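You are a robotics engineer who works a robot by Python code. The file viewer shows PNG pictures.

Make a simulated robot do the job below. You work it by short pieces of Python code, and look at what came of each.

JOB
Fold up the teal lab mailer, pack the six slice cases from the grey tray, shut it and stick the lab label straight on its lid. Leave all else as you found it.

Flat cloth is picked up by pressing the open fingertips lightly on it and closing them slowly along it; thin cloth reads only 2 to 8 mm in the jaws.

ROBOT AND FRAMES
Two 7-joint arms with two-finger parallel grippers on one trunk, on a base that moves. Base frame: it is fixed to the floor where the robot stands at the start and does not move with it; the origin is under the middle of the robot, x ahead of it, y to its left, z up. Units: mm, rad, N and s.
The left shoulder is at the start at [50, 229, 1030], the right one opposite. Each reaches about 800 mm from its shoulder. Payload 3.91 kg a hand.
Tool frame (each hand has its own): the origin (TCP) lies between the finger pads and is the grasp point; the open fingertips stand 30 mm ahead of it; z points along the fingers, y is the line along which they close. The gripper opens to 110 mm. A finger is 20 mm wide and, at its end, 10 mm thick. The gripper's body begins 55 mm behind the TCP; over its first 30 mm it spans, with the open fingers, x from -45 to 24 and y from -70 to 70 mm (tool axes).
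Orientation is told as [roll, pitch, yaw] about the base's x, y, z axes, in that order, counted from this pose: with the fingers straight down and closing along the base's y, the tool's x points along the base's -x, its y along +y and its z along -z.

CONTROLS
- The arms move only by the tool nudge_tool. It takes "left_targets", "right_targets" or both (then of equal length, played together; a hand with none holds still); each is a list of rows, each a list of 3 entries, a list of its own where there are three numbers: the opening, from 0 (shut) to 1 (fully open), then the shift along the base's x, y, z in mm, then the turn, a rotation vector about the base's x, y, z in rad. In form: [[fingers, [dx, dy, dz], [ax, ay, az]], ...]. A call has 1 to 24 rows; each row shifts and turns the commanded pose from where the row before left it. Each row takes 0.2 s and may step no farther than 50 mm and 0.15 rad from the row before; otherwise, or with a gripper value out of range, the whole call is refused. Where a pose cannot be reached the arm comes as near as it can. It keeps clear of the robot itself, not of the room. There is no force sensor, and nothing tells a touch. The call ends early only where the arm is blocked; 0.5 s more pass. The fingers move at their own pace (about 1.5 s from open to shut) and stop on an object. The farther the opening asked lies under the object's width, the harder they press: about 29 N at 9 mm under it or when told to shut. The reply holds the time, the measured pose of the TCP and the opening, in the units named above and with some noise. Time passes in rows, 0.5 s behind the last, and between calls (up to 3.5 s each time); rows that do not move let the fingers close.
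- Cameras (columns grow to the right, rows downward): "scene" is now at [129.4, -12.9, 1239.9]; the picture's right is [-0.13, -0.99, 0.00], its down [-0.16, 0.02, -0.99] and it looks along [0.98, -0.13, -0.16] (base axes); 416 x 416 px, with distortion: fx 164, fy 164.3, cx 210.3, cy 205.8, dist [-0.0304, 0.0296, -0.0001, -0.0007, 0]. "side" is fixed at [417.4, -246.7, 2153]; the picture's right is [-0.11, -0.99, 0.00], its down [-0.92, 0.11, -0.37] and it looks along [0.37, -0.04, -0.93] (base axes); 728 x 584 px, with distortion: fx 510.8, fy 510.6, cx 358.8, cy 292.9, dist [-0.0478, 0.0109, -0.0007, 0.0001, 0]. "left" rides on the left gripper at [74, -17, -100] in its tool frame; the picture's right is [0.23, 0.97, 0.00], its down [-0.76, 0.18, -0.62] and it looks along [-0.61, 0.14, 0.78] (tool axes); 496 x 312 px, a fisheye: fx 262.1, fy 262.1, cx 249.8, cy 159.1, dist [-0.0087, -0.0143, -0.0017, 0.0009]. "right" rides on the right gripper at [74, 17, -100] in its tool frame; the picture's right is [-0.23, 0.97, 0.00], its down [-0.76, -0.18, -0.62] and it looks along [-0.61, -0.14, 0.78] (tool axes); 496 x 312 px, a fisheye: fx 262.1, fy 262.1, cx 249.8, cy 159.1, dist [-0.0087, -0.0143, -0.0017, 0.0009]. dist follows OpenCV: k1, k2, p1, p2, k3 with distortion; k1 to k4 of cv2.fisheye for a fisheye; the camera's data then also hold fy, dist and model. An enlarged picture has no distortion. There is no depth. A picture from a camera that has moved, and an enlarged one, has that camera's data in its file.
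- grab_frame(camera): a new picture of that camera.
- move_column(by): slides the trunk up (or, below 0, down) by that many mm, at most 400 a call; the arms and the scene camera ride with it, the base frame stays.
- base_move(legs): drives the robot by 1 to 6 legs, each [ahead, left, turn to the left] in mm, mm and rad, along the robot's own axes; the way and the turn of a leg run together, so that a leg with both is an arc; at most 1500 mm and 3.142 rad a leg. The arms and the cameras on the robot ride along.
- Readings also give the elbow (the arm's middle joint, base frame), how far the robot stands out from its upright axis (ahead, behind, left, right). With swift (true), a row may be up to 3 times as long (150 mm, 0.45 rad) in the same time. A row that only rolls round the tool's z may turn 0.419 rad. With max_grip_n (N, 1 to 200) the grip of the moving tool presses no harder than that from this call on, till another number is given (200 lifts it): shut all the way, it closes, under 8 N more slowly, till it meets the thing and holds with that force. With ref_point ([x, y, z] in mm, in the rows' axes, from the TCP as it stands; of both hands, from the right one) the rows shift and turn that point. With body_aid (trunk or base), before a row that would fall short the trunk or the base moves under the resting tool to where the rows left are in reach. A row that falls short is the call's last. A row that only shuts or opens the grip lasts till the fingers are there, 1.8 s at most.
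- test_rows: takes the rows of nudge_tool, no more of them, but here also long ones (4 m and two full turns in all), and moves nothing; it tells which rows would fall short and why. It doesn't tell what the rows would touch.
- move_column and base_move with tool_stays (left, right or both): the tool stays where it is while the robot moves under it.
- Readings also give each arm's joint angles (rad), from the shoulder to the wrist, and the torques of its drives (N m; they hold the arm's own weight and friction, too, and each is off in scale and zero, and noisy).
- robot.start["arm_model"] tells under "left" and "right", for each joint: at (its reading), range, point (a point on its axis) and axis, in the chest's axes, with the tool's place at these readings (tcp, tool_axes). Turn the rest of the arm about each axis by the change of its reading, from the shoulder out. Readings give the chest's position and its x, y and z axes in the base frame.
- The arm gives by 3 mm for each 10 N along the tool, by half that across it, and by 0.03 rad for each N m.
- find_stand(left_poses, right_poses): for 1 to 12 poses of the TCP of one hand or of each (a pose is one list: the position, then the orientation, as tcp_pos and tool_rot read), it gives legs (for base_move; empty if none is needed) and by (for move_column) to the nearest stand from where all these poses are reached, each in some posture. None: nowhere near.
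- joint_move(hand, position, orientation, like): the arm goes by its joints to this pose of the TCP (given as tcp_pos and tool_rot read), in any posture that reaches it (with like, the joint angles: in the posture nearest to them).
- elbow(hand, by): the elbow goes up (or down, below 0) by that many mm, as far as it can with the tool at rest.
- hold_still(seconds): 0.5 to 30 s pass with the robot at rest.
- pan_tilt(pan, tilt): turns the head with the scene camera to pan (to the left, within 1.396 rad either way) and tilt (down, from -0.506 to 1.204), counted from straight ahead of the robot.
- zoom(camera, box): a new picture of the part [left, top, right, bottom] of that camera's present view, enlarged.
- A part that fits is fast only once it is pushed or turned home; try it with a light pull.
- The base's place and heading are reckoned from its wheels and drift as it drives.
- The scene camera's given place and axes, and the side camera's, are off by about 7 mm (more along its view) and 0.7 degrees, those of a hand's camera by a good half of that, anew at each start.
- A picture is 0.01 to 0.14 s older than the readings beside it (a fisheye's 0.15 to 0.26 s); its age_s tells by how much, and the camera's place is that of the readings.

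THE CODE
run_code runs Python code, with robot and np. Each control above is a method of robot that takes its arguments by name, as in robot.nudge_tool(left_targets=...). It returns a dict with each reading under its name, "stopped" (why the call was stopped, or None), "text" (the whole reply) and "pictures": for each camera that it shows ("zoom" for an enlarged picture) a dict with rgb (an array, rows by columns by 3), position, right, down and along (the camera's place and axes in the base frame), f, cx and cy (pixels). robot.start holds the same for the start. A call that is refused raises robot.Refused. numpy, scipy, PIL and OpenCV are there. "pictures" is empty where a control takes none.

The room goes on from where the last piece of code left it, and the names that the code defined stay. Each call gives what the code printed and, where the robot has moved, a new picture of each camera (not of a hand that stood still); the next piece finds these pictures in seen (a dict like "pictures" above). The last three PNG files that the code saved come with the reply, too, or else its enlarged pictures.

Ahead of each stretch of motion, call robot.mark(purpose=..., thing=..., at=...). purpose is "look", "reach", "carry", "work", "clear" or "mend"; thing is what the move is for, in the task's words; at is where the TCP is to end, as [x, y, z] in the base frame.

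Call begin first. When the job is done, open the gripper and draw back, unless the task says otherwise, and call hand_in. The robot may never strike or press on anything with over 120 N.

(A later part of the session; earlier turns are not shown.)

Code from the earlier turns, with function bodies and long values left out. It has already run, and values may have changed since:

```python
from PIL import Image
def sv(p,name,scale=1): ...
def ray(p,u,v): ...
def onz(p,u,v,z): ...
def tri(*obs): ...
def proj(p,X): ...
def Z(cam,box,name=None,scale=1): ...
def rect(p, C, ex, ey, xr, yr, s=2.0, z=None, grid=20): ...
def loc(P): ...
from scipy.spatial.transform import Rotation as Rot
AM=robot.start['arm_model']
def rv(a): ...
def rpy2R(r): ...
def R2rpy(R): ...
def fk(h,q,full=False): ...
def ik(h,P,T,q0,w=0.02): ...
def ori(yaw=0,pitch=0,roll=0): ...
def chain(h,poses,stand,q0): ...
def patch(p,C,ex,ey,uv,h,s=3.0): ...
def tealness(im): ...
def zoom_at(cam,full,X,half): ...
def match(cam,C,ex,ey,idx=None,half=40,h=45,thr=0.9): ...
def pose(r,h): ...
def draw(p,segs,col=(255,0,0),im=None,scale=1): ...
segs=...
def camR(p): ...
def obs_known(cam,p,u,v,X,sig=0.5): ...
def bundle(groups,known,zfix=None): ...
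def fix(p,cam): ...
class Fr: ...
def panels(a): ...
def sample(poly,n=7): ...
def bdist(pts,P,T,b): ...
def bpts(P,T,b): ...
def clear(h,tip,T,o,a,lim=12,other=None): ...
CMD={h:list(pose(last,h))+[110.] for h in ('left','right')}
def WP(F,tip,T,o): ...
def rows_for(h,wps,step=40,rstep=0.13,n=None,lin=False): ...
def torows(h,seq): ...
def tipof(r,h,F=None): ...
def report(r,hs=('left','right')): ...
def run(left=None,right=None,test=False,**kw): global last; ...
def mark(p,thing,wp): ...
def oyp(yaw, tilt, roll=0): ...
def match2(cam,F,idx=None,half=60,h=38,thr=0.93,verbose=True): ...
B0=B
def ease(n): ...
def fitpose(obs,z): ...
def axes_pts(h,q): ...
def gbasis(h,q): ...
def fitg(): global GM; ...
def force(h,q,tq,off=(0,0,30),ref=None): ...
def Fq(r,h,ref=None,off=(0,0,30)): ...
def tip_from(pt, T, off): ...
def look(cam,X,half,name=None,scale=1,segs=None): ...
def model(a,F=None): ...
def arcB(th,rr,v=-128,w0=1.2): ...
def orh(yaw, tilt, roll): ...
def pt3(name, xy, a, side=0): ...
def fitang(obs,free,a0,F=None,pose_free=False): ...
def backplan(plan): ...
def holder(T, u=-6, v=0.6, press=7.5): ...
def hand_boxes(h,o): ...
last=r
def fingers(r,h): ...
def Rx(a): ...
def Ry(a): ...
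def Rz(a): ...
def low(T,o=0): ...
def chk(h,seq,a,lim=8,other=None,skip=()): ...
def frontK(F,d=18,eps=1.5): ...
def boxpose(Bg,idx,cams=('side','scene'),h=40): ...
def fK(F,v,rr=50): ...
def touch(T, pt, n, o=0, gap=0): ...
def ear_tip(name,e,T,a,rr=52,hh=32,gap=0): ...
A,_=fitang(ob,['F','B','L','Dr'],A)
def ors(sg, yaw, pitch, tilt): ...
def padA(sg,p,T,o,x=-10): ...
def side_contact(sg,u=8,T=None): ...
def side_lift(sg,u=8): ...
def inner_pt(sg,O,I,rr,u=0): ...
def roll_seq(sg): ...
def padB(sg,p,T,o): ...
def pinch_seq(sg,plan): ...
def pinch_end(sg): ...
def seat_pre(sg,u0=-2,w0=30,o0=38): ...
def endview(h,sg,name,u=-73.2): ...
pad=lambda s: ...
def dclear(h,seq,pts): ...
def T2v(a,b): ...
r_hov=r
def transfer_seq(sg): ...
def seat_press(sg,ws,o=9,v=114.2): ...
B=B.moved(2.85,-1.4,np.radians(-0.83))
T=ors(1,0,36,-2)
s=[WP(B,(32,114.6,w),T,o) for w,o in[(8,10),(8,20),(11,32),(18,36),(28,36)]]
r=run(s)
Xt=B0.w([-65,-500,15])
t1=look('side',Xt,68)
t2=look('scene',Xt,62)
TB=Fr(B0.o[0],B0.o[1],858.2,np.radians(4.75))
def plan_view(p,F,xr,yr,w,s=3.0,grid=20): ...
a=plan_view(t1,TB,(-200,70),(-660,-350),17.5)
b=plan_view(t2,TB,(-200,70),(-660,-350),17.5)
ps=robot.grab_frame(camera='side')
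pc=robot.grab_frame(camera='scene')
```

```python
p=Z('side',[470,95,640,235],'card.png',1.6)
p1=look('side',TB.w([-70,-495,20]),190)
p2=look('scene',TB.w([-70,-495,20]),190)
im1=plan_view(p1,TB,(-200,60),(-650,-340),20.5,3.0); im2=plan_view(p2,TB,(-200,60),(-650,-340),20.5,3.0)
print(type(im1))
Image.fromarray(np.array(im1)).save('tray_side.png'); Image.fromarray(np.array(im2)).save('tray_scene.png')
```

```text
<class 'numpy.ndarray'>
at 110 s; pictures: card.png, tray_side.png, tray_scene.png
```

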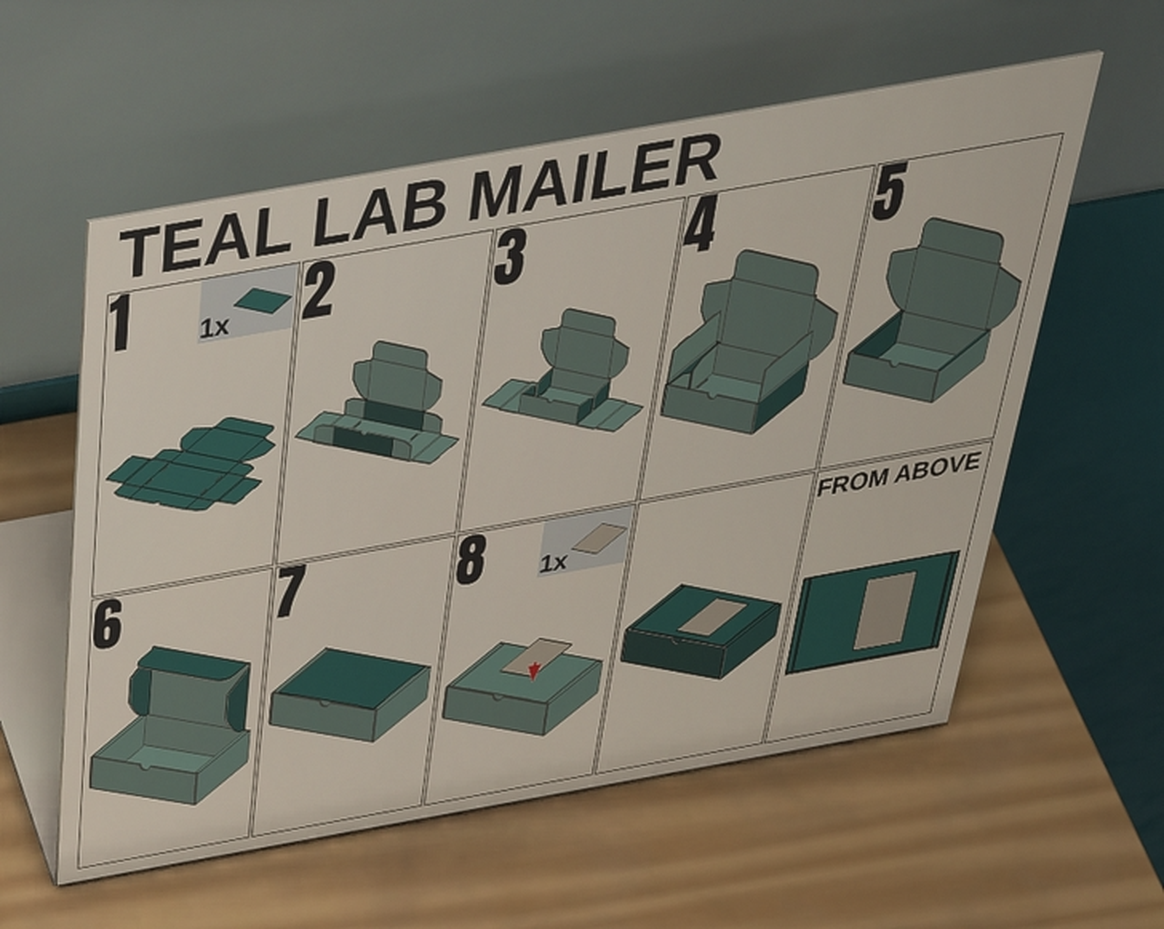

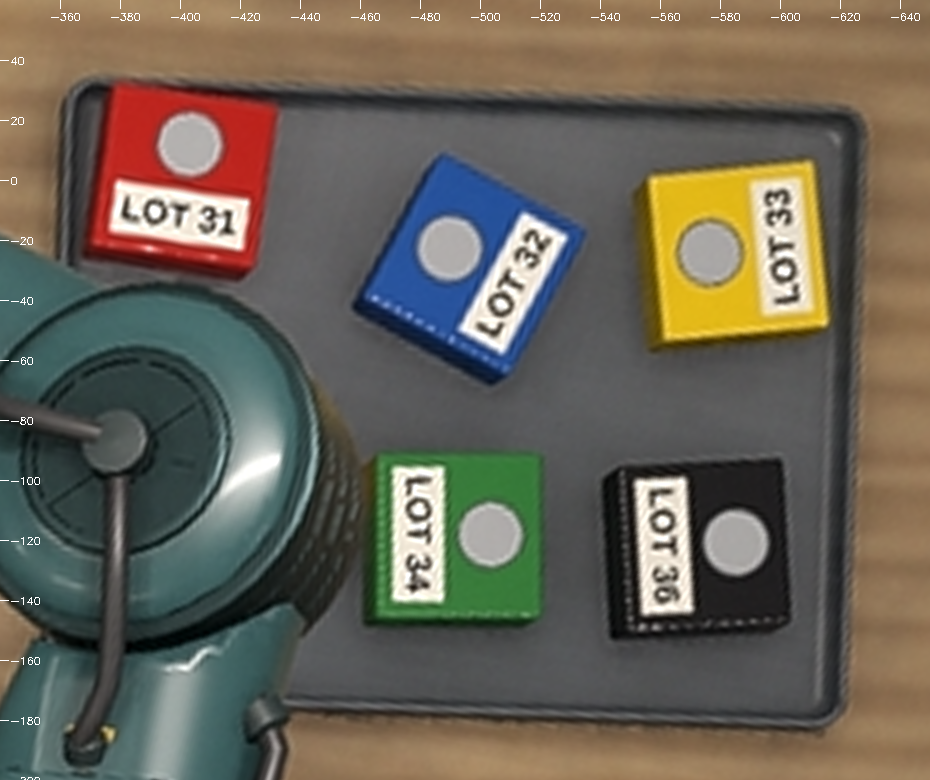

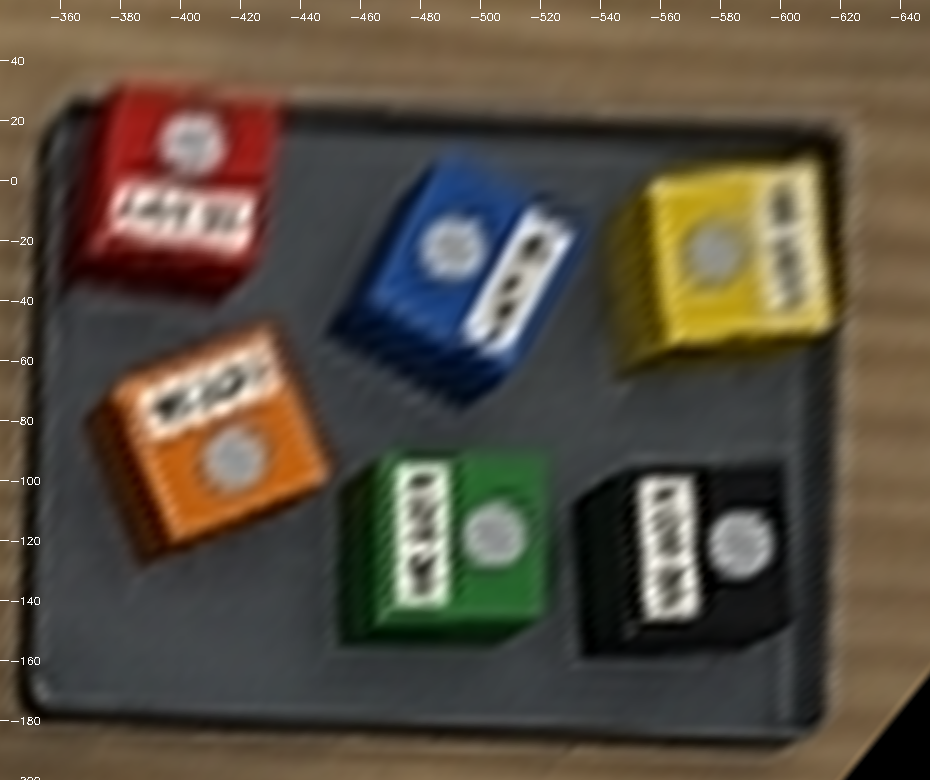

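```python
A['Dr']=0
CH=np.array(last['chest position']); CR=np.array(last['chest axes']).T
def simq(h,seq,q0=None,show=True,every=1):
    q=np.array(last[h+'_joint angles'] if q0 is None else q0,float); out=[]
    for i,(P,T,o) in enumerate(seq):
        q,e,er=ik(h,CR.T@(P-CH),CR.T@T,q); pts=[CH+CR@x for x in fk(h,q,True)[2]]
        if show and (i%every==0 or i==len(seq)-1 or e>1): print(i,B.l(P+30*T[:,2]).round(),q.round(2).tolist(),'e %.1f %.3f'%(e,er),'wr %.0f'%np.linalg.norm(pts[5]-pts[1]),'elb',pts[3].round())
    return q
print(np.round(AM['left']['range'],2).tolist()); print(np.round(AM['right']['range'],2).tolist())
CASES={'orange':(-83.3,-413.2,21.5),'red':(1.8,-401.6,-7.3),'blue':(-28,-497.5,-28.9),'green':(-118.4,-493.3,-0.3),'black':(-121.6,-575.3,2.8),'yellow':(-23,-586.2,4.9)}
def cpose(n,w,o=70,lean=0,off=(0,0)):
    u,v,y=CASES[n]; F=Fr(*TB.w([u,v,0]),TB.yaw+np.radians(y)) if False else None
    T=Rz(y)@ori(-90,0,-lean); return WP(TB,np.array([u,v,w])+Rz(y)@np.array([off[0],off[1],0]),T,o)
def sweepT(sg,fy,roll=65): return Rz(sg*fy)@ori(sg*90,0,-sg*roll)
Lw=[WP(B,(20,113.5,62),ors(1,0,24,-2),36),WP(B,(6,114,95),ors(1,0,11,0),36),WP(B,(8,150,128),Rz(8)@ori(25,0,-18),30),WP(B,(55,215,150),sweepT(1,20),20)]
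Ls=rows_for('left',Lw)
Rw=[WP(B,(-2.3,-66,30),ori(0),44),WP(B,(-4,-72,85),ori(-6),50),WP(B,(-12,-125,116),ori(-25),58),WP(B,(-45,-270,105),ori(-60),70),cpose('orange',52)]
Rs=rows_for('right',Rw); Rs=[tuple(CMD['right'])]*3+Rs
print(len(Ls),len(Rs))
chk('left',Ls,A,6,other=('right',Rs)); chk('right',Rs,A,8)
simq('left',Ls,every=3); q=simq('right',Rs,every=3)
run(Ls,Rs,test=True)
for n in CASES:
    print(n); simq('right',[cpose(n,11),cpose(n,50)],q)
simq('right',[WP(B,(2,v,w),ori(-90),70) for v in(60,-60) for w in (110,10)],q)
```

```text
[[-1.15, 2.97], [-0.4, 2.57], [-2.57, 2.57], [0.03, 2.51], [-2.86, 2.86], [-2.01, 2.01], [-3.0, 3.0]]
[[-1.15, 2.97], [-0.4, 2.57], [-2.57, 2.57], [0.03, 2.51], [-2.86, 2.86], [-2.01, 2.01], [-3.0, 3.0]]
21 17
right 0 [ -2. -66.  -5.] ['fA-base -1', 'fA-table -5.0', 'fB-base 2', 'fB-table -5.0', 'rail-Or 6', 'rail-Ir 6']
right 1 [ -2. -66.  -5.] ['fA-base -1', 'fA-table -5.0', 'fB-base 2', 'fB-table -5.0', 'rail-Or 6', 'rail-Ir 6']
right 2 [ -2. -66.  -5.] ['fA-base -1', 'fA-table -5.0', 'fB-base 2', 'fB-table -5.0', 'rail-Or 6', 'rail-Ir 6']
right 3 [ -2. -66.  33.] ['fB2-Ir 7']
right 4 [ -3. -70.  75.] ['fB-Ir 6']
0 [ 25. 114.  49.] [1.79, 0.57, -2.09, 2.05, 1.02, -1.24, 1.81] e 0.0 0.000 wr 350 elb [ 602.  164. 1227.]
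3 [  5. 114. 100.] [1.85, 0.66, -1.92, 1.94, 1.55, -1.28, 1.5] e 0.0 0.000 wr 378 elb [ 582.  185. 1243.]
6 [  5. 134. 121.] [1.85, 0.84, -1.86, 1.94, 1.7, -1.23, 1.62] e 0.0 0.000 wr 379 elb [ 546.  224. 1234.]
9 [ 10. 156. 130.] [1.81, 1.01, -1.82, 1.92, 1.84, -1.13, 1.71] e 0.0 0.000 wr 382 elb [ 507.  256. 1217.]
12 [ 17. 172. 135.] [1.74, 1.15, -1.8, 1.9, 2.01, -1.01, 1.76] e 0.0 0.000 wr 388 elb [ 470.  277. 1199.]
15 [ 28. 188. 141.] [1.67, 1.28, -1.78, 1.88, 2.2, -0.86, 1.81] e 0.0 0.000 wr 393 elb [ 435.  290. 1186.]
18 [ 43. 204. 147.] [1.58, 1.37, -1.77, 1.87, 2.43, -0.69, 1.83] e 0.0 0.000 wr 394 elb [ 406.  298. 1176.]
20 [ 55. 215. 150.] [1.52, 1.42, -1.77, 1.88, 2.61, -0.57, 1.83] e 0.0 0.000 wr 392 elb [ 391.  300. 1172.]
0 [ -2. -66.  -5.] [1.68, 0.22, -2.07, 1.46, -1.39, 1.11, -2.17] e 0.0 0.000 wr 482 elb [ 687. -495. 1203.]
3 [ -2. -66.  33.] [1.75, 0.25, -2.04, 1.49, -1.35, 1.17, -2.16] e 0.0 0.000 wr 475 elb [ 683. -501. 1225.]
6 [ -8. -99. 110.] [1.91, 0.36, -2.01, 1.58, -1.24, 1.27, -1.92] e 0.0 0.000 wr 458 elb [ 666. -537. 1270.]
9 [ -23. -176.  114.] [1.98, 0.56, -2.08, 1.68, -1.25, 1.26, -1.67] e 0.0 0.000 wr 437 elb [ 641. -597. 1277.]
12 [ -45. -269.  105.] [2.03, 0.79, -2.19, 1.73, -1.29, 1.26, -1.49] e 0.0 0.000 wr 426 elb [ 603. -659. 1270.]
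15 [ -69. -370.   70.] [2.02, 1.01, -2.28, 1.67, -1.36, 1.23, -1.49] e 0.0 0.000 wr 438 elb [ 562. -706. 1244.]
16 [ -79. -407.   52.] [1.99, 1.06, -2.31, 1.62, -1.38, 1.21, -1.51] e 0.0 0.000 wr 449 elb [ 551. -717. 1234.]
every row is in reach
orange
0 [ -79. -407.   11.] [1.9, 1.04, -2.32, 1.59, -1.4, 1.1, -1.51] e 0.0 0.000 wr 456 elb [ 562. -711. 1221.]
1 [ -79. -407.   50.] [1.99, 1.06, -2.31, 1.62, -1.38, 1.2, -1.51] e 0.0 0.000 wr 450 elb [ 551. -716. 1233.]
red
0 [   7. -410.   11.] [1.75, 0.77, -2.24, 1.17, -1.21, 1.13, -1.18] e 0.0 0.000 wr 531 elb [ 624. -651. 1209.]
1 [   7. -410.   50.] [1.84, 0.79, -2.24, 1.2, -1.2, 1.21, -1.17] e 0.0 0.000 wr 526 elb [ 617. -657. 1228.]
blue
0 [ -38. -499.   11.] [1.78, 0.93, -2.3, 1.11, -1.18, 1.14, -1.03] e 0.0 0.000 wr 540 elb [ 591. -689. 1207.]
1 [ -38. -499.   50.] [1.87, 0.95, -2.3, 1.14, -1.19, 1.22, -1.02] e 0.0 0.000 wr 535 elb [ 583. -693. 1224.]
green
0 [-127. -480.   11.] [1.96, 1.23, -2.38, 1.56, -1.43, 1.15, -1.33] e 0.0 0.000 wr 461 elb [ 510. -744. 1210.]
1 [-127. -480.   50.] [2.06, 1.27, -2.35, 1.59, -1.43, 1.26, -1.33] e 0.0 0.000 wr 455 elb [ 499. -748. 1217.]
black
0 [-144. -560.   11.] [1.92, 1.27, -2.36, 1.31, -1.34, 1.17, -1.67] e 0.0 0.000 wr 507 elb [ 503. -748. 1202.]
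1 [-144. -560.   50.] [2.03, 1.3, -2.34, 1.35, -1.38, 1.29, -1.66] e 0.0 0.000 wr 502 elb [ 491. -752. 1209.]
yellow
0 [ -48. -587.   11.] [1.6, 0.88, -2.15, 0.65, -1.1, 1.26, -1.98] e 0.0 0.000 wr 590 elb [ 604. -677. 1174.]
1 [ -48. -587.   50.] [1.7, 0.91, -2.17, 0.71, -1.13, 1.32, -1.95] e 0.0 0.000 wr 586 elb [ 597. -684. 1194.]
0 [  2.  60. 110.] [1.88, -0.1, -1.98, 1.25, -1.12, 1.28, -0.54] e 0.0 0.000 wr 517 elb [ 669. -396. 1266.]
1 [ 2. 60. 10.] [1.71, -0.14, -2.09, 1.2, -1.22, 1.13, -0.52] e 0.0 0.000 wr 525 elb [ 676. -382. 1211.]
2 [  2. -60. 110.] [1.93, 0.23, -2.05, 1.49, -1.16, 1.24, -0.65] e 0.0 0.000 wr 476 elb [ 671. -496. 1279.]
3 [  2. -60.  10.] [1.76, 0.18, -2.14, 1.45, -1.29, 1.07, -0.61] e 0.0 0.000 wr 484 elb [ 685. -481. 1226.]
at 110 s; pictures: scene, side
```

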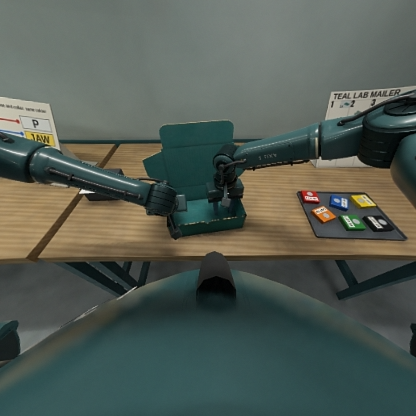

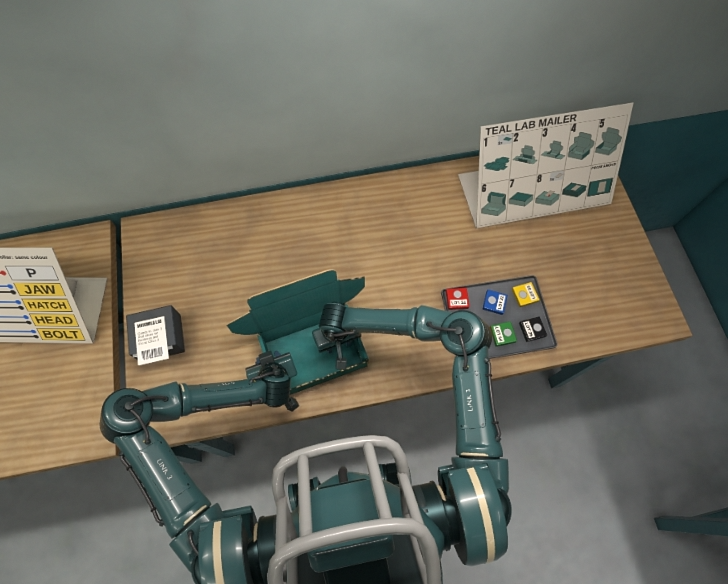

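```python
q=simq('left',Ls,show=False)
seq=[WP(B,t,sweepT(1,fy),o) for t,fy,o in[((115,175,150),20,20),((110,150,150),20,20),((75,140,150),20,36),((58,105,150),10,46),((59,62,150),0,46)]]
simq('left',seq,q)
q=np.array(last['right_joint angles'])
seq=[WP(B,t,sweepT(-1,fy),o) for t,fy,o in[((55,-215,150),20,20),((115,-175,150),20,20),((110,-150,150),20,20),((75,-140,150),20,36),((58,-105,150),10,46),((59,-62,150),0,46)]]
q=simq('right',[WP(B,(2,-85,110),ori(-90),70),WP(B,(10,-150,130),sweepT(-1,10,30),70)],q)
simq('right',seq,q)
```

```text
0 [115. 175. 150.] [1.52, 1.19, -1.75, 1.67, 2.63, -0.56, 1.86] e 0.0 0.000 wr 439 elb [ 460.  282. 1169.]
1 [110. 150. 150.] [1.54, 1.15, -1.78, 1.71, 2.6, -0.49, 1.91] e 0.0 0.000 wr 430 elb [ 471.  277. 1171.]
2 [ 75. 140. 150.] [1.59, 1.21, -1.85, 1.87, 2.52, -0.4, 2.0] e 0.0 0.000 wr 394 elb [ 454.  284. 1176.]
3 [ 58. 105. 150.] [1.54, 1.12, -1.78, 1.81, 2.59, -0.52, 1.88] e 0.0 0.000 wr 408 elb [ 481.  273. 1170.]
4 [ 59.  62. 150.] [1.5, 0.95, -1.73, 1.65, 2.64, -0.68, 1.79] e 0.0 0.000 wr 443 elb [ 525.  246. 1163.]
0 [  2. -85. 110.] [1.97, 0.27, -2.11, 1.52, -1.13, 1.2, -0.7] e 0.0 0.000 wr 470 elb [ 665. -511. 1289.]
1 [  10. -150.  130.] [1.87, 0.73, -2.01, 1.58, -0.9, 1.01, -0.98] e 0.0 0.000 wr 459 elb [ 626. -640. 1243.]
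0 [  55. -215.  150.] [1.52, 0.93, -1.74, 1.31, -0.36, 0.98, -1.54] e 0.0 0.000 wr 508 elb [ 596. -686. 1165.]
1 [ 115. -175.  150.] [1.5, 0.69, -1.73, 1.06, -0.34, 1.0, -1.53] e 0.0 0.000 wr 546 elb [ 641. -628. 1159.]
2 [ 110. -150.  150.] [1.51, 0.69, -1.74, 1.15, -0.35, 0.92, -1.5] e 0.0 0.000 wr 533 elb [ 641. -629. 1161.]
3 [  75. -140.  150.] [1.53, 0.8, -1.76, 1.37, -0.38, 0.81, -1.46] e 0.0 0.000 wr 497 elb [ 622. -656. 1166.]
4 [  58. -105.  150.] [1.52, 0.72, -1.75, 1.32, -0.37, 0.94, -1.52] e 0.0 0.000 wr 506 elb [ 637. -636. 1164.]
5 [ 59. -62. 150.] [1.51, 0.55, -1.73, 1.16, -0.36, 1.1, -1.58] e 0.0 0.000 wr 532 elb [ 662. -590. 1159.]
at 110 s; pictures: none, as the robot has not moved
```

```python
Lw=[WP(B,(20,113.5,62),ors(1,0,24,-2),36),WP(B,(6,114,95),ors(1,0,11,0),36),WP(B,(8,150,128),Rz(8)@ori(25,0,-18),30),WP(B,(60,215,150),sweepT(1,12,62),20)]
Ls=rows_for('left',Lw,rstep=0.14)
Rw=[WP(B,(-2.3,-64,30),ori(0),40),WP(B,(-3,-66,85),ori(-4),44),WP(B,(-12,-120,116),ori(-25),56),WP(B,(-45,-270,105),ori(-60),70),cpose('orange',50)]
Rs=rows_for('right',Rw); Rs=[tuple(CMD['right'])]*3+Rs
chk('left',Ls,A,6,other=('right',Rs)); chk('right',Rs[3:],A,6)
robot.mark(purpose='reach',thing='orange slice case',at=[float(x) for x in cpose('orange',11)[0].round()])
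r=run(Ls,Rs)
```

```text
t 114.6 rows 19
left tip [ 62.  213.6 149.2] err [ 2.  -1.4 -0.8] rot err [ 0.1 -0.1  0.3] open 19.7 q [1.57, 1.34, -1.78, 1.75, 2.61, -0.76, 1.79] elb [-235.  551.  314.] tq [13.15, 0.67, 10.13, -0.58, 0.55, 0.17, 0.13]
right tip [ -82.3 -406.3   48.7] err [-3.8  0.4 -1.3] rot err [-0.2  0.3  0. ] open 70.0 q [1.9, 1.1, -2.17, 1.63, -1.44, 1.26, -1.5] elb [-359. -465.  361.] tq [13.32, -1.99, 6.52, -0.86, -0.12, -0.06, -0.08]
at 115 s; pictures: scene, right, left, side
```

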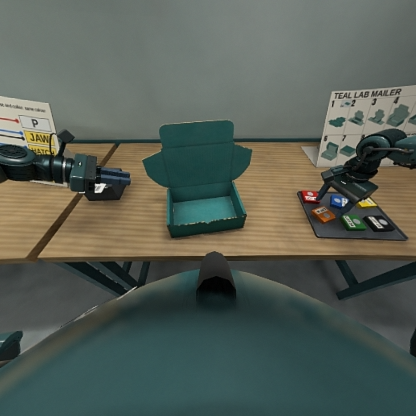

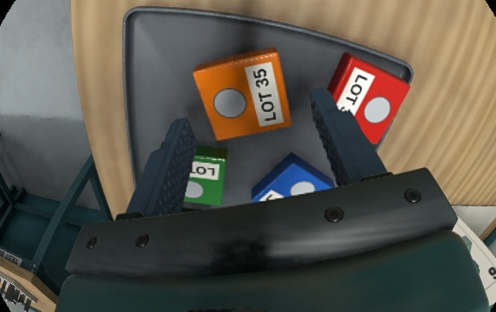

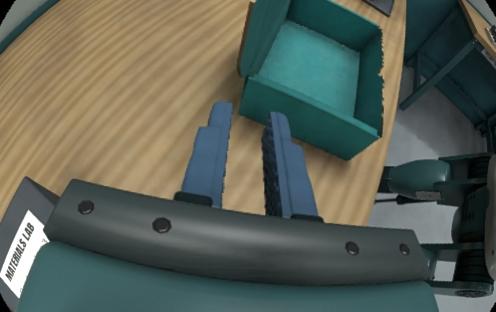

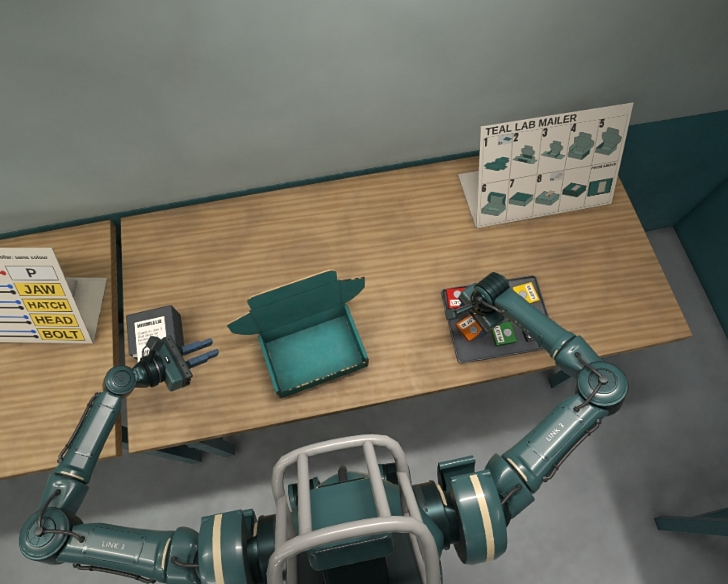

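```python
def csq(n,w=20.5,s=27.5):
    u,v,y=CASES[n]; return [TB.w(np.array([u,v,w])+Rz(y)@np.array([a*s,b*s,0])) for a,b in((1,1),(1,-1),(-1,-1),(-1,1),(1,1))]
pb1=look('side',B.w([20,0,110]),230,'b1.png',1.3,model(A))
pb2=look('scene',B.w([20,0,120]),230,'b2.png',2,model(A))
pr=robot.grab_frame(camera='right')['pictures']['right']
prz=robot.zoom(camera='right',box=[130,0,430,240])['pictures']['zoom']
segs=[csq(n) for n in CASES]+[csq(n,4) for n in CASES]+fingers(r,'right')
Image.fromarray(draw(fix(prz,'right'),segs,scale=2)).save('r1.png')
```

```text
Traceback (most recent call last):
  File "code92", line 4, in <module>
    pb2=look('scene',B.w([20,0,120]),230,'b2.png',2,model(A))
  File "code27", line 4, in look
    p=zoom_at(cam,full,np.array(X,float),half)
  File "code13", line 14, in zoom_at
    return Z(cam,[float(u-hw),float(v-hh),float(u+hw),float(v+hh)])
  File "code4", line 30, in Z
    p=robot.zoom(camera=cam,box=list(box))['pictures']['zoom']
      ~~~~~~~~~~^^^^^^^^^^^^^^^^^^^^^^^^^^
Refused: -44.0 is not a number from 0 to 416
at 115 s; pictures: b1.png
```

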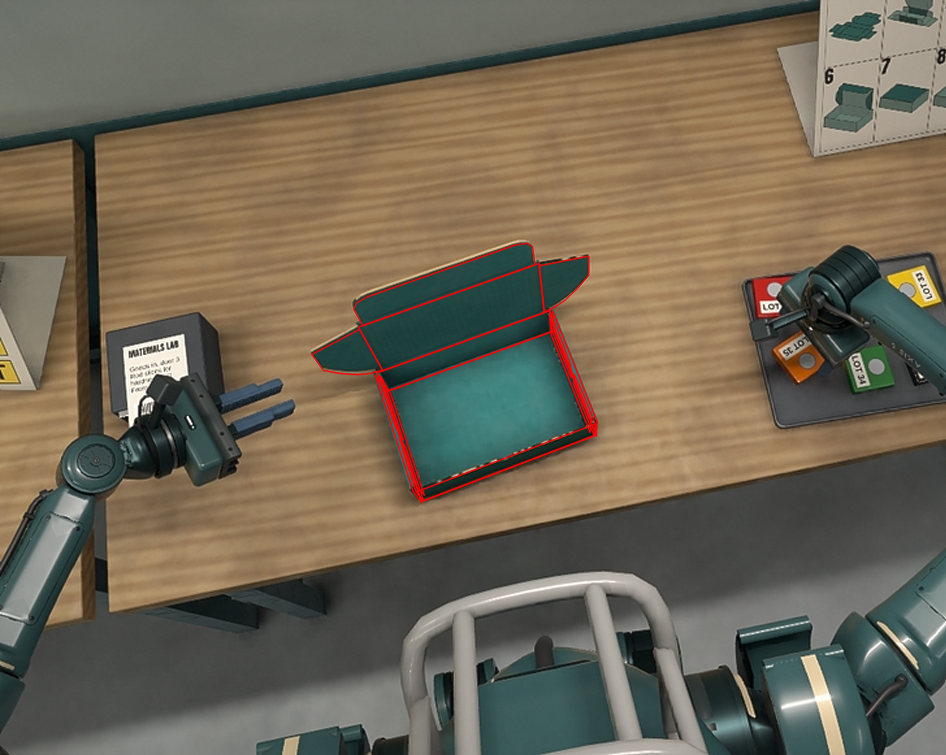

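```python
pb1=look('side',B.w([20,0,110]),85,'b1.png',1.5,model(A))
pb2=look('scene',B.w([20,0,120]),65,'b2.png',2.2,model(A))
prz=robot.zoom(camera='right',box=[130,0,430,240])['pictures']['zoom']
segs=[csq(n) for n in CASES]+[csq(n,4) for n in CASES]+fingers(r,'right')
Image.fromarray(draw(fix(prz,'right'),segs,scale=2.4)).save('r1.png')
```

```text
at 115 s; pictures: b1.png, b2.png, r1.png
```

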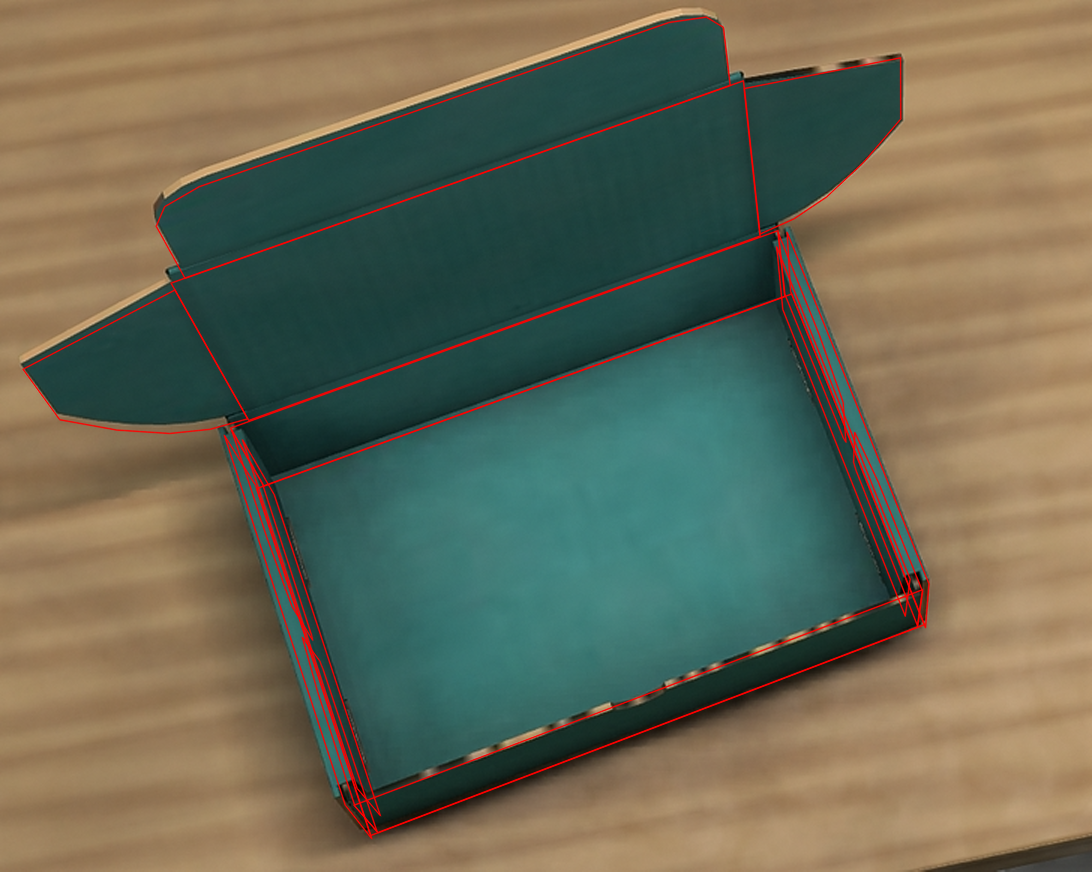

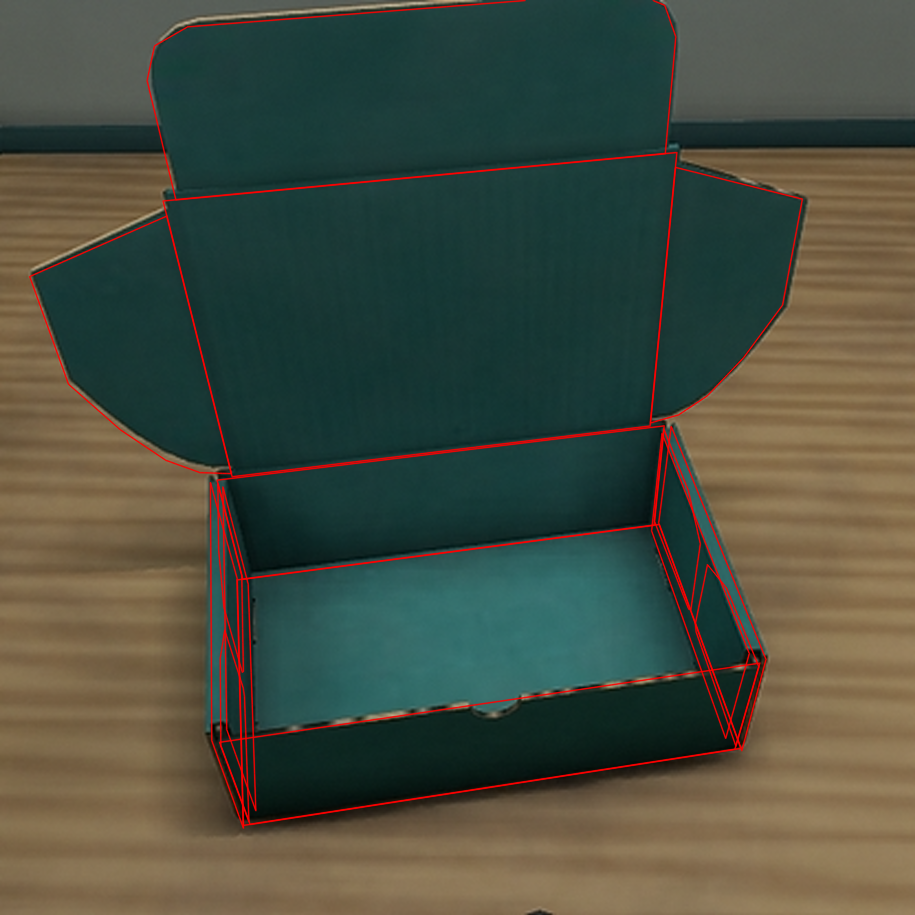

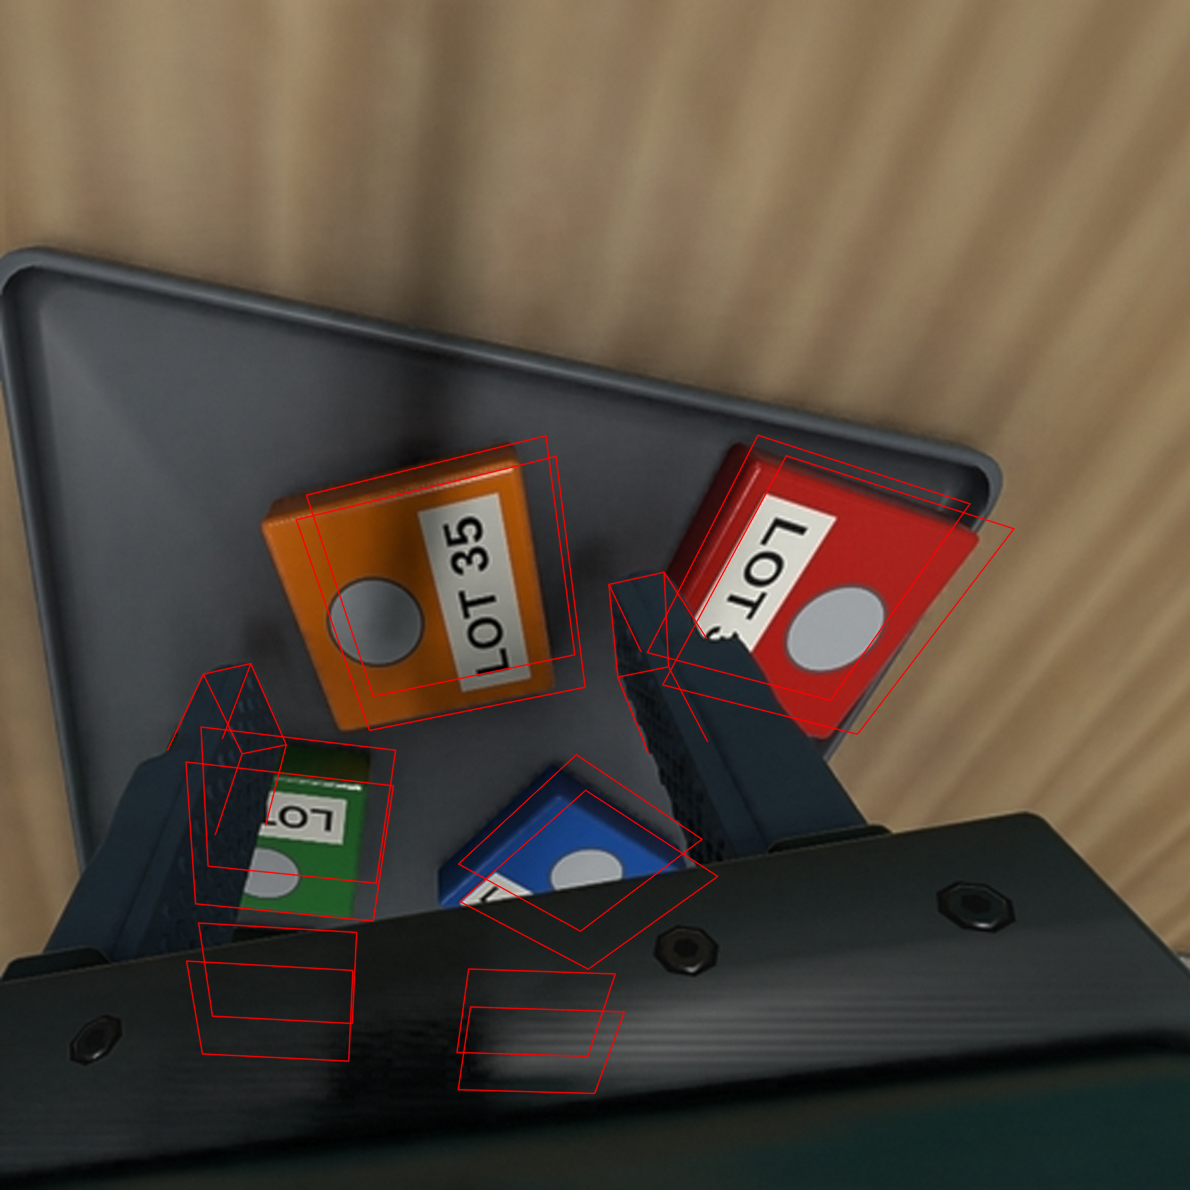

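```python
prz=fix(prz,'right')
def px(x,y,s): return ((x+0.5)/s-0.5,(y+0.5)/s-0.5)
pts=[(262,524),(517,463),(553,692),(341,731)]
for w in (18,20.5,23):
    Q=np.array([TB.l(onz(prz,*px(x,y,2.4),858.2+w)) for x,y in pts]); print(w,Q.mean(0),np.linalg.norm(Q-np.roll(Q,1,0),axis=1))
    Q2=np.array([TB.l(onz(prz,*px(x,y,2.4),858.2+w)) for x,y in [(762,462),(978,538),(836,630),(376,621)]]); print('   ',Q2.round(1).tolist())
print([TB.l(x).round(1).tolist() for x in csq('red')])
P,T=pose(r,'right'); print('meas tip',TB.l(P+30*T[:,2]),'cmd',TB.l(CMD['right'][0]+30*CMD['right'][1][:,2]))
print('cam in tool',T.T@(prz['position']-P))
Pk,Tk=fk('right',r['right_joint angles']); CHn=np.array(r['chest position']); CRn=np.array(r['chest axes']).T
print('fk tip',TB.l(CHn+CRn@(Pk+30*Tk[:,2])))
ps1=look('side',TB.w([-50,-430,20]),62,'t1.png',1.5,fingers(r,'right')+[csq(n) for n in CASES])
ps2=look('scene',TB.w([-50,-430,30]),35,'t2.png',2.4,fingers(r,'right')+[csq(n) for n in CASES])
```

```text
18 [ -90.4 -416.4   18. ] [55.2 55.4 56.  55.2]
    [[-25.1, -373.2, 18.0], [28.3, -381.4, 18.0], [7.9, -406.6, 18.0], [-100.0, -419.7, 18.0]]
20.5 [ -90.5 -415.3   20.5] [54.4 54.6 55.1 54.3]
    [[-26.2, -372.7, 20.5], [26.3, -380.8, 20.5], [6.3, -405.6, 20.5], [-100.0, -418.5, 20.5]]
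23 [ -90.6 -414.1   23. ] [53.5 53.7 54.2 53.5]
    [[-27.3, -372.2, 23.0], [24.3, -380.2, 23.0], [4.6, -404.5, 23.0], [-99.9, -417.3, 23.0]]
[[32.6, -377.8, 20.5], [25.6, -432.4, 20.5], [-29.0, -425.4, 20.5], [-22.0, -370.8, 20.5], [32.6, -377.8, 20.5]]
meas tip [ -87.1 -413.5   48.7] cmd [ -83.3 -413.2   50. ]
cam in tool [  71.7   15.3 -100.3]
fk tip [ -87.4 -413.5   48.4]
at 115 s; pictures: t1.png, t2.png
```

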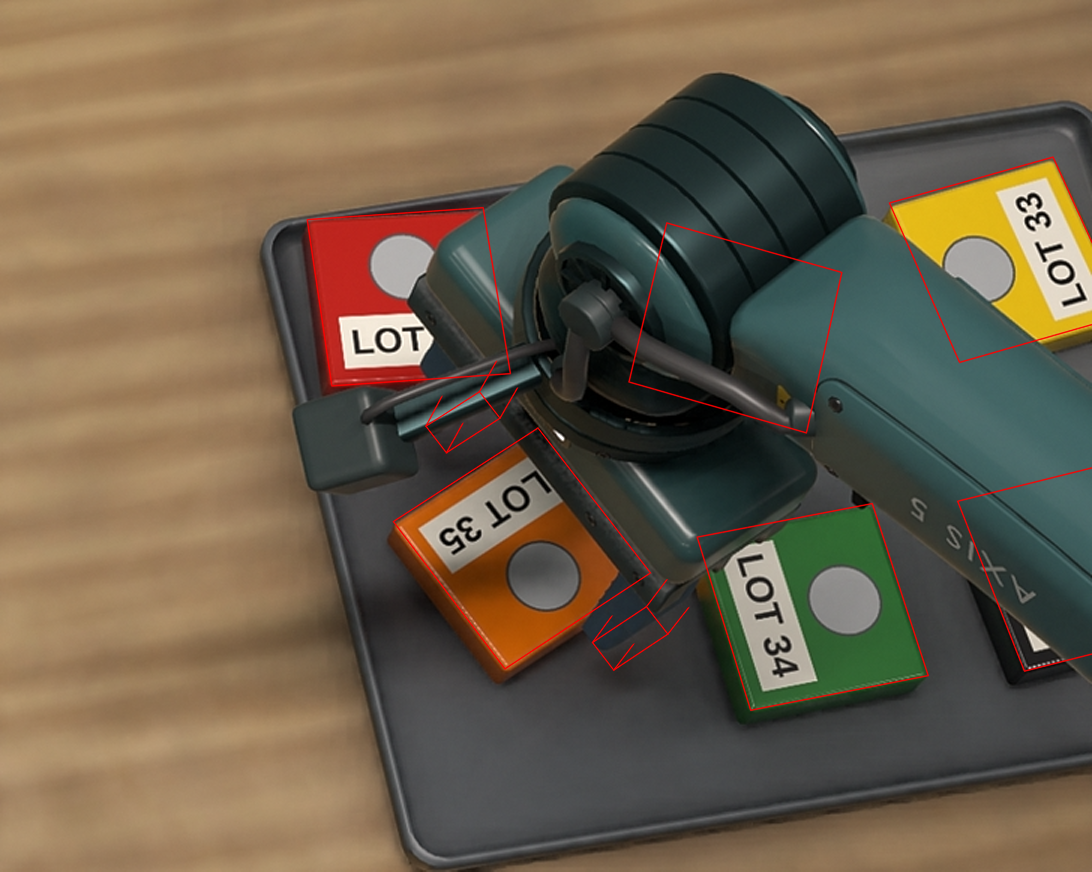

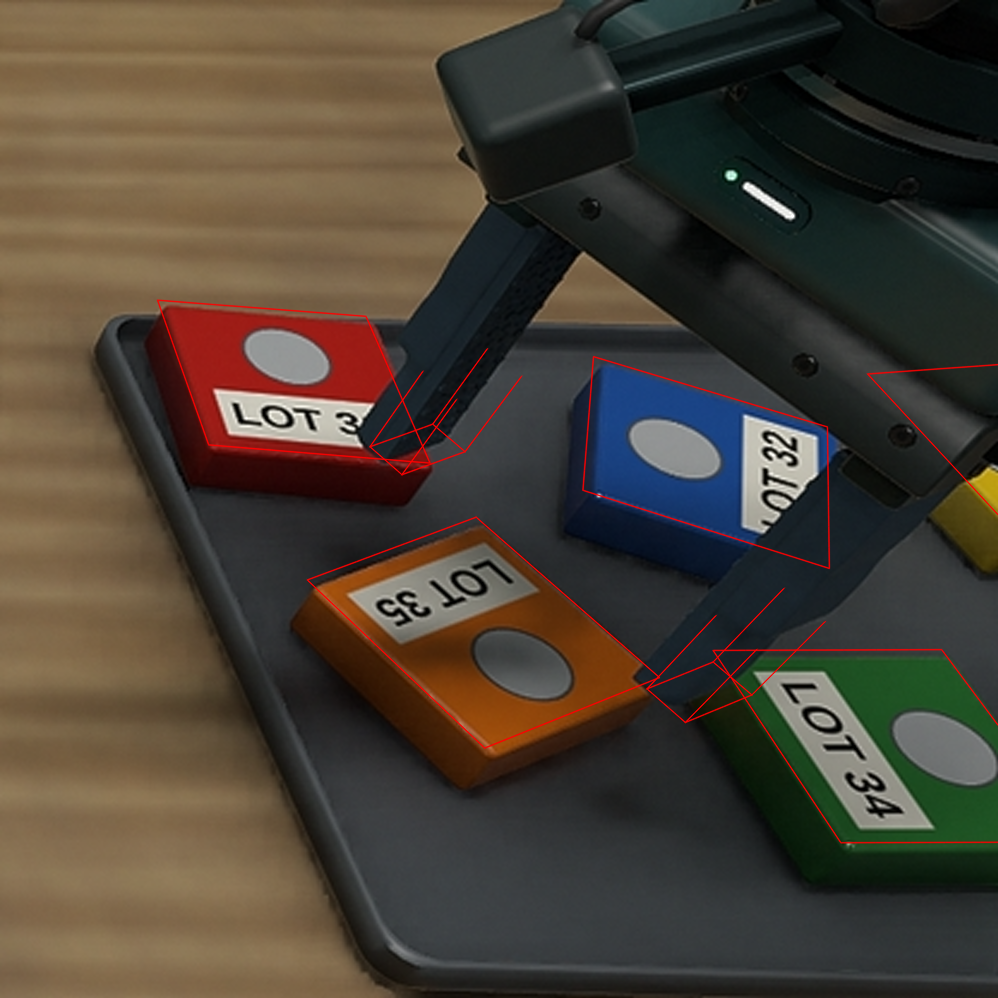

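```python
prc=dict(prz); prc['position']=prz['position']+TB.R@np.array([6.8,2.2,0])
ims=[plan_view(p,TB,(-60,50),(-450,-345),10,4.0,10) for p in (ps1,ps2,prc)]
Image.fromarray(np.concatenate(ims,1)).save('rim.png')
```

```text
at 115 s; pictures: rim.png
```

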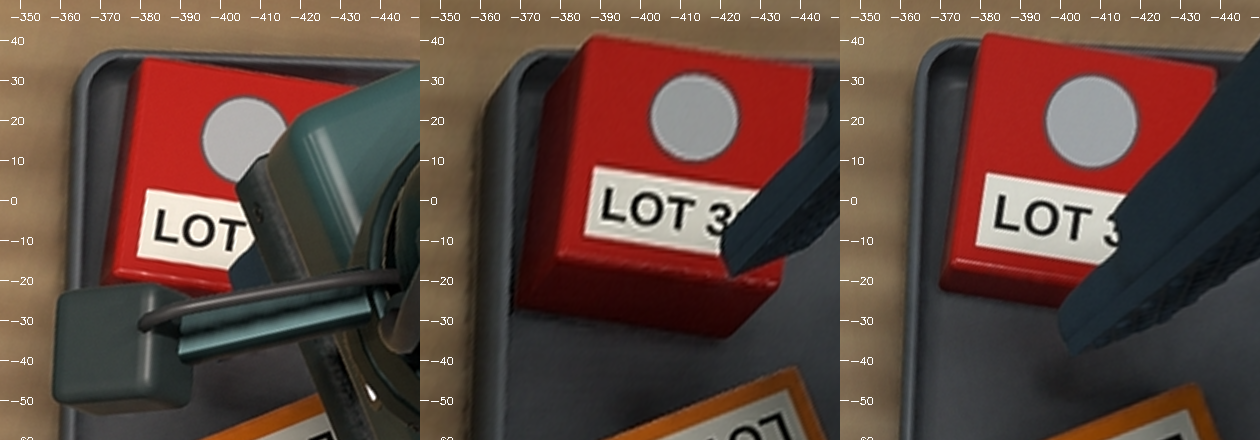

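```python
OFF=np.array([-3.2,-1.6,0])
def cpose(n,w,o=70,lean=0):
    u,v,y=CASES[n]; T=Rz(y)@ori(-90,0,-lean); return WP(TB,np.array([u,v,w])+OFF,T,o)
def hold(h,o,n=1): return [(CMD[h][0],CMD[h][1],o)]*n
def ease(h,wps,tail,step=46,rstep=0.14):
    # flowing path through wps, then the slower last rows given in tail
    return rows_for(h,wps,step=step,rstep=rstep)+list(tail)
def pick(n,w=10,lean=0,o=70):
    s=[cpose(n,w+18,o,lean),cpose(n,w+5,o,lean),cpose(n,w,o,lean),cpose(n,w,o,lean),cpose(n,w,48,lean),cpose(n,w,48,lean)]
    return s
def carry(n,v,wt,w=10,lean=0,u=0):
    c=cpose(n,w,48,lean); tb=B.l(c[0]+30*c[1][:,2]); Tp=ori(-90,0,-lean)
    from scipy.spatial.transform import Slerp
    Tm=Slerp([0,1],Rot.from_matrix([B.R.T@c[1],Tp]))(0.8).as_matrix()
    first=[cpose(n,w+12,48,lean)]
    keep=list(CMD['right']); CMD['right']=list(first[0])
    wps=[WP(B,tb+[0.06*(u-tb[0]),0.06*(-190-tb[1]),38],B.R.T@c[1],48),WP(B,(u-8,-185,108),Tm,48),WP(B,(u-2,min(v-22,-70),112),Tp,48)]
    if v>-40: wps+=[WP(B,(u-1,v-15,98),Tp,48)]
    wps+=[WP(B,(u,v,wt+32),Tp,48)]
    s=first+ease('right',wps,[WP(B,(u,v,wt+12),Tp,48),WP(B,(u,v,wt+3),Tp,48),WP(B,(u,v,wt),Tp,48)])
    CMD['right']=keep; return s
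s=pick('orange'); mark('reach','orange slice case',s[-1]); r=run(None,s)
if 50<r['right_opening']<57:
    s=carry('orange',60,8.5); chk('right',s,A,7); print([B.l(p+30*t[:,2]).round().tolist() for p,t,o in s])
    mark('carry','orange slice case',s[-1]); r=run(None,s)
    look('scene',B.w([0,30,50]),40,'s1.png',2.2,fingers(r,'right'))
```

```text
t 116.6 rows 6
left tip [ 62.3 213.8 149.1] err [ 2.3 -1.2 -0.9] rot err [ 0.1 -0.1  0.4] open 19.7 q [1.57, 1.33, -1.78, 1.74, 2.61, -0.76, 1.79] elb [-235.  549.  318.] tq [12.55, 0.27, 10.21, -0.58, 0.6, 0.12, 0.07]
right tip [ -81.5 -408.6    9.7] err [ 0.5 -0.8 -0.3] rot err [-0.1  0.1  0. ] open 55.3 q [1.77, 1.09, -2.14, 1.6, -1.48, 1.18, -1.5] elb [-350. -463.  340.] tq [13.16, -1.0, 6.26, -1.02, -0.11, -0.09, -0.1]
right 16 [ 0. 60.  8.] ['fA-base 6', 'fB-base 6']
[[-82.0, -408.0, 22.0], [-74.0, -387.0, 54.0], [-63.0, -356.0, 71.0], [-50.0, -318.0, 85.0], [-35.0, -276.0, 96.0], [-21.0, -232.0, 103.0], [-9.0, -190.0, 108.0], [-3.0, -149.0, 110.0], [-2.0, -106.0, 112.0], [-2.0, -63.0, 112.0], [-1.0, -14.0, 109.0], [-1.0, 30.0, 103.0], [-1.0, 51.0, 89.0], [0.0, 60.0, 40.0], [0.0, 60.0, 20.0], [0.0, 60.0, 12.0], [0.0, 60.0, 8.0]]
t 120.5 rows 17
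left tip [ 62.1 214.4 150.3] err [ 2.1 -0.6  0.3] rot err [ 0.1 -0.1  0.4] open 19.7 q [1.57, 1.34, -1.78, 1.75, 2.6, -0.76, 1.8] elb [-237.  553.  316.] tq [12.03, 0.08, 10.38, -0.64, 0.6, 0.13, 0.1]
right tip [-0.8 59.9  8. ] err [-0.8 -0.1 -0.5] rot err [-0.2  0.2 -0.1] open 55.3 q [1.64, -0.11, -1.99, 1.21, -1.34, 1.2, -0.5] elb [-153. -176.  334.] tq [17.08, 1.58, 5.82, -1.45, -0.13, -0.15, -0.06]
at 120 s; pictures: scene, right, side, s1.png
```

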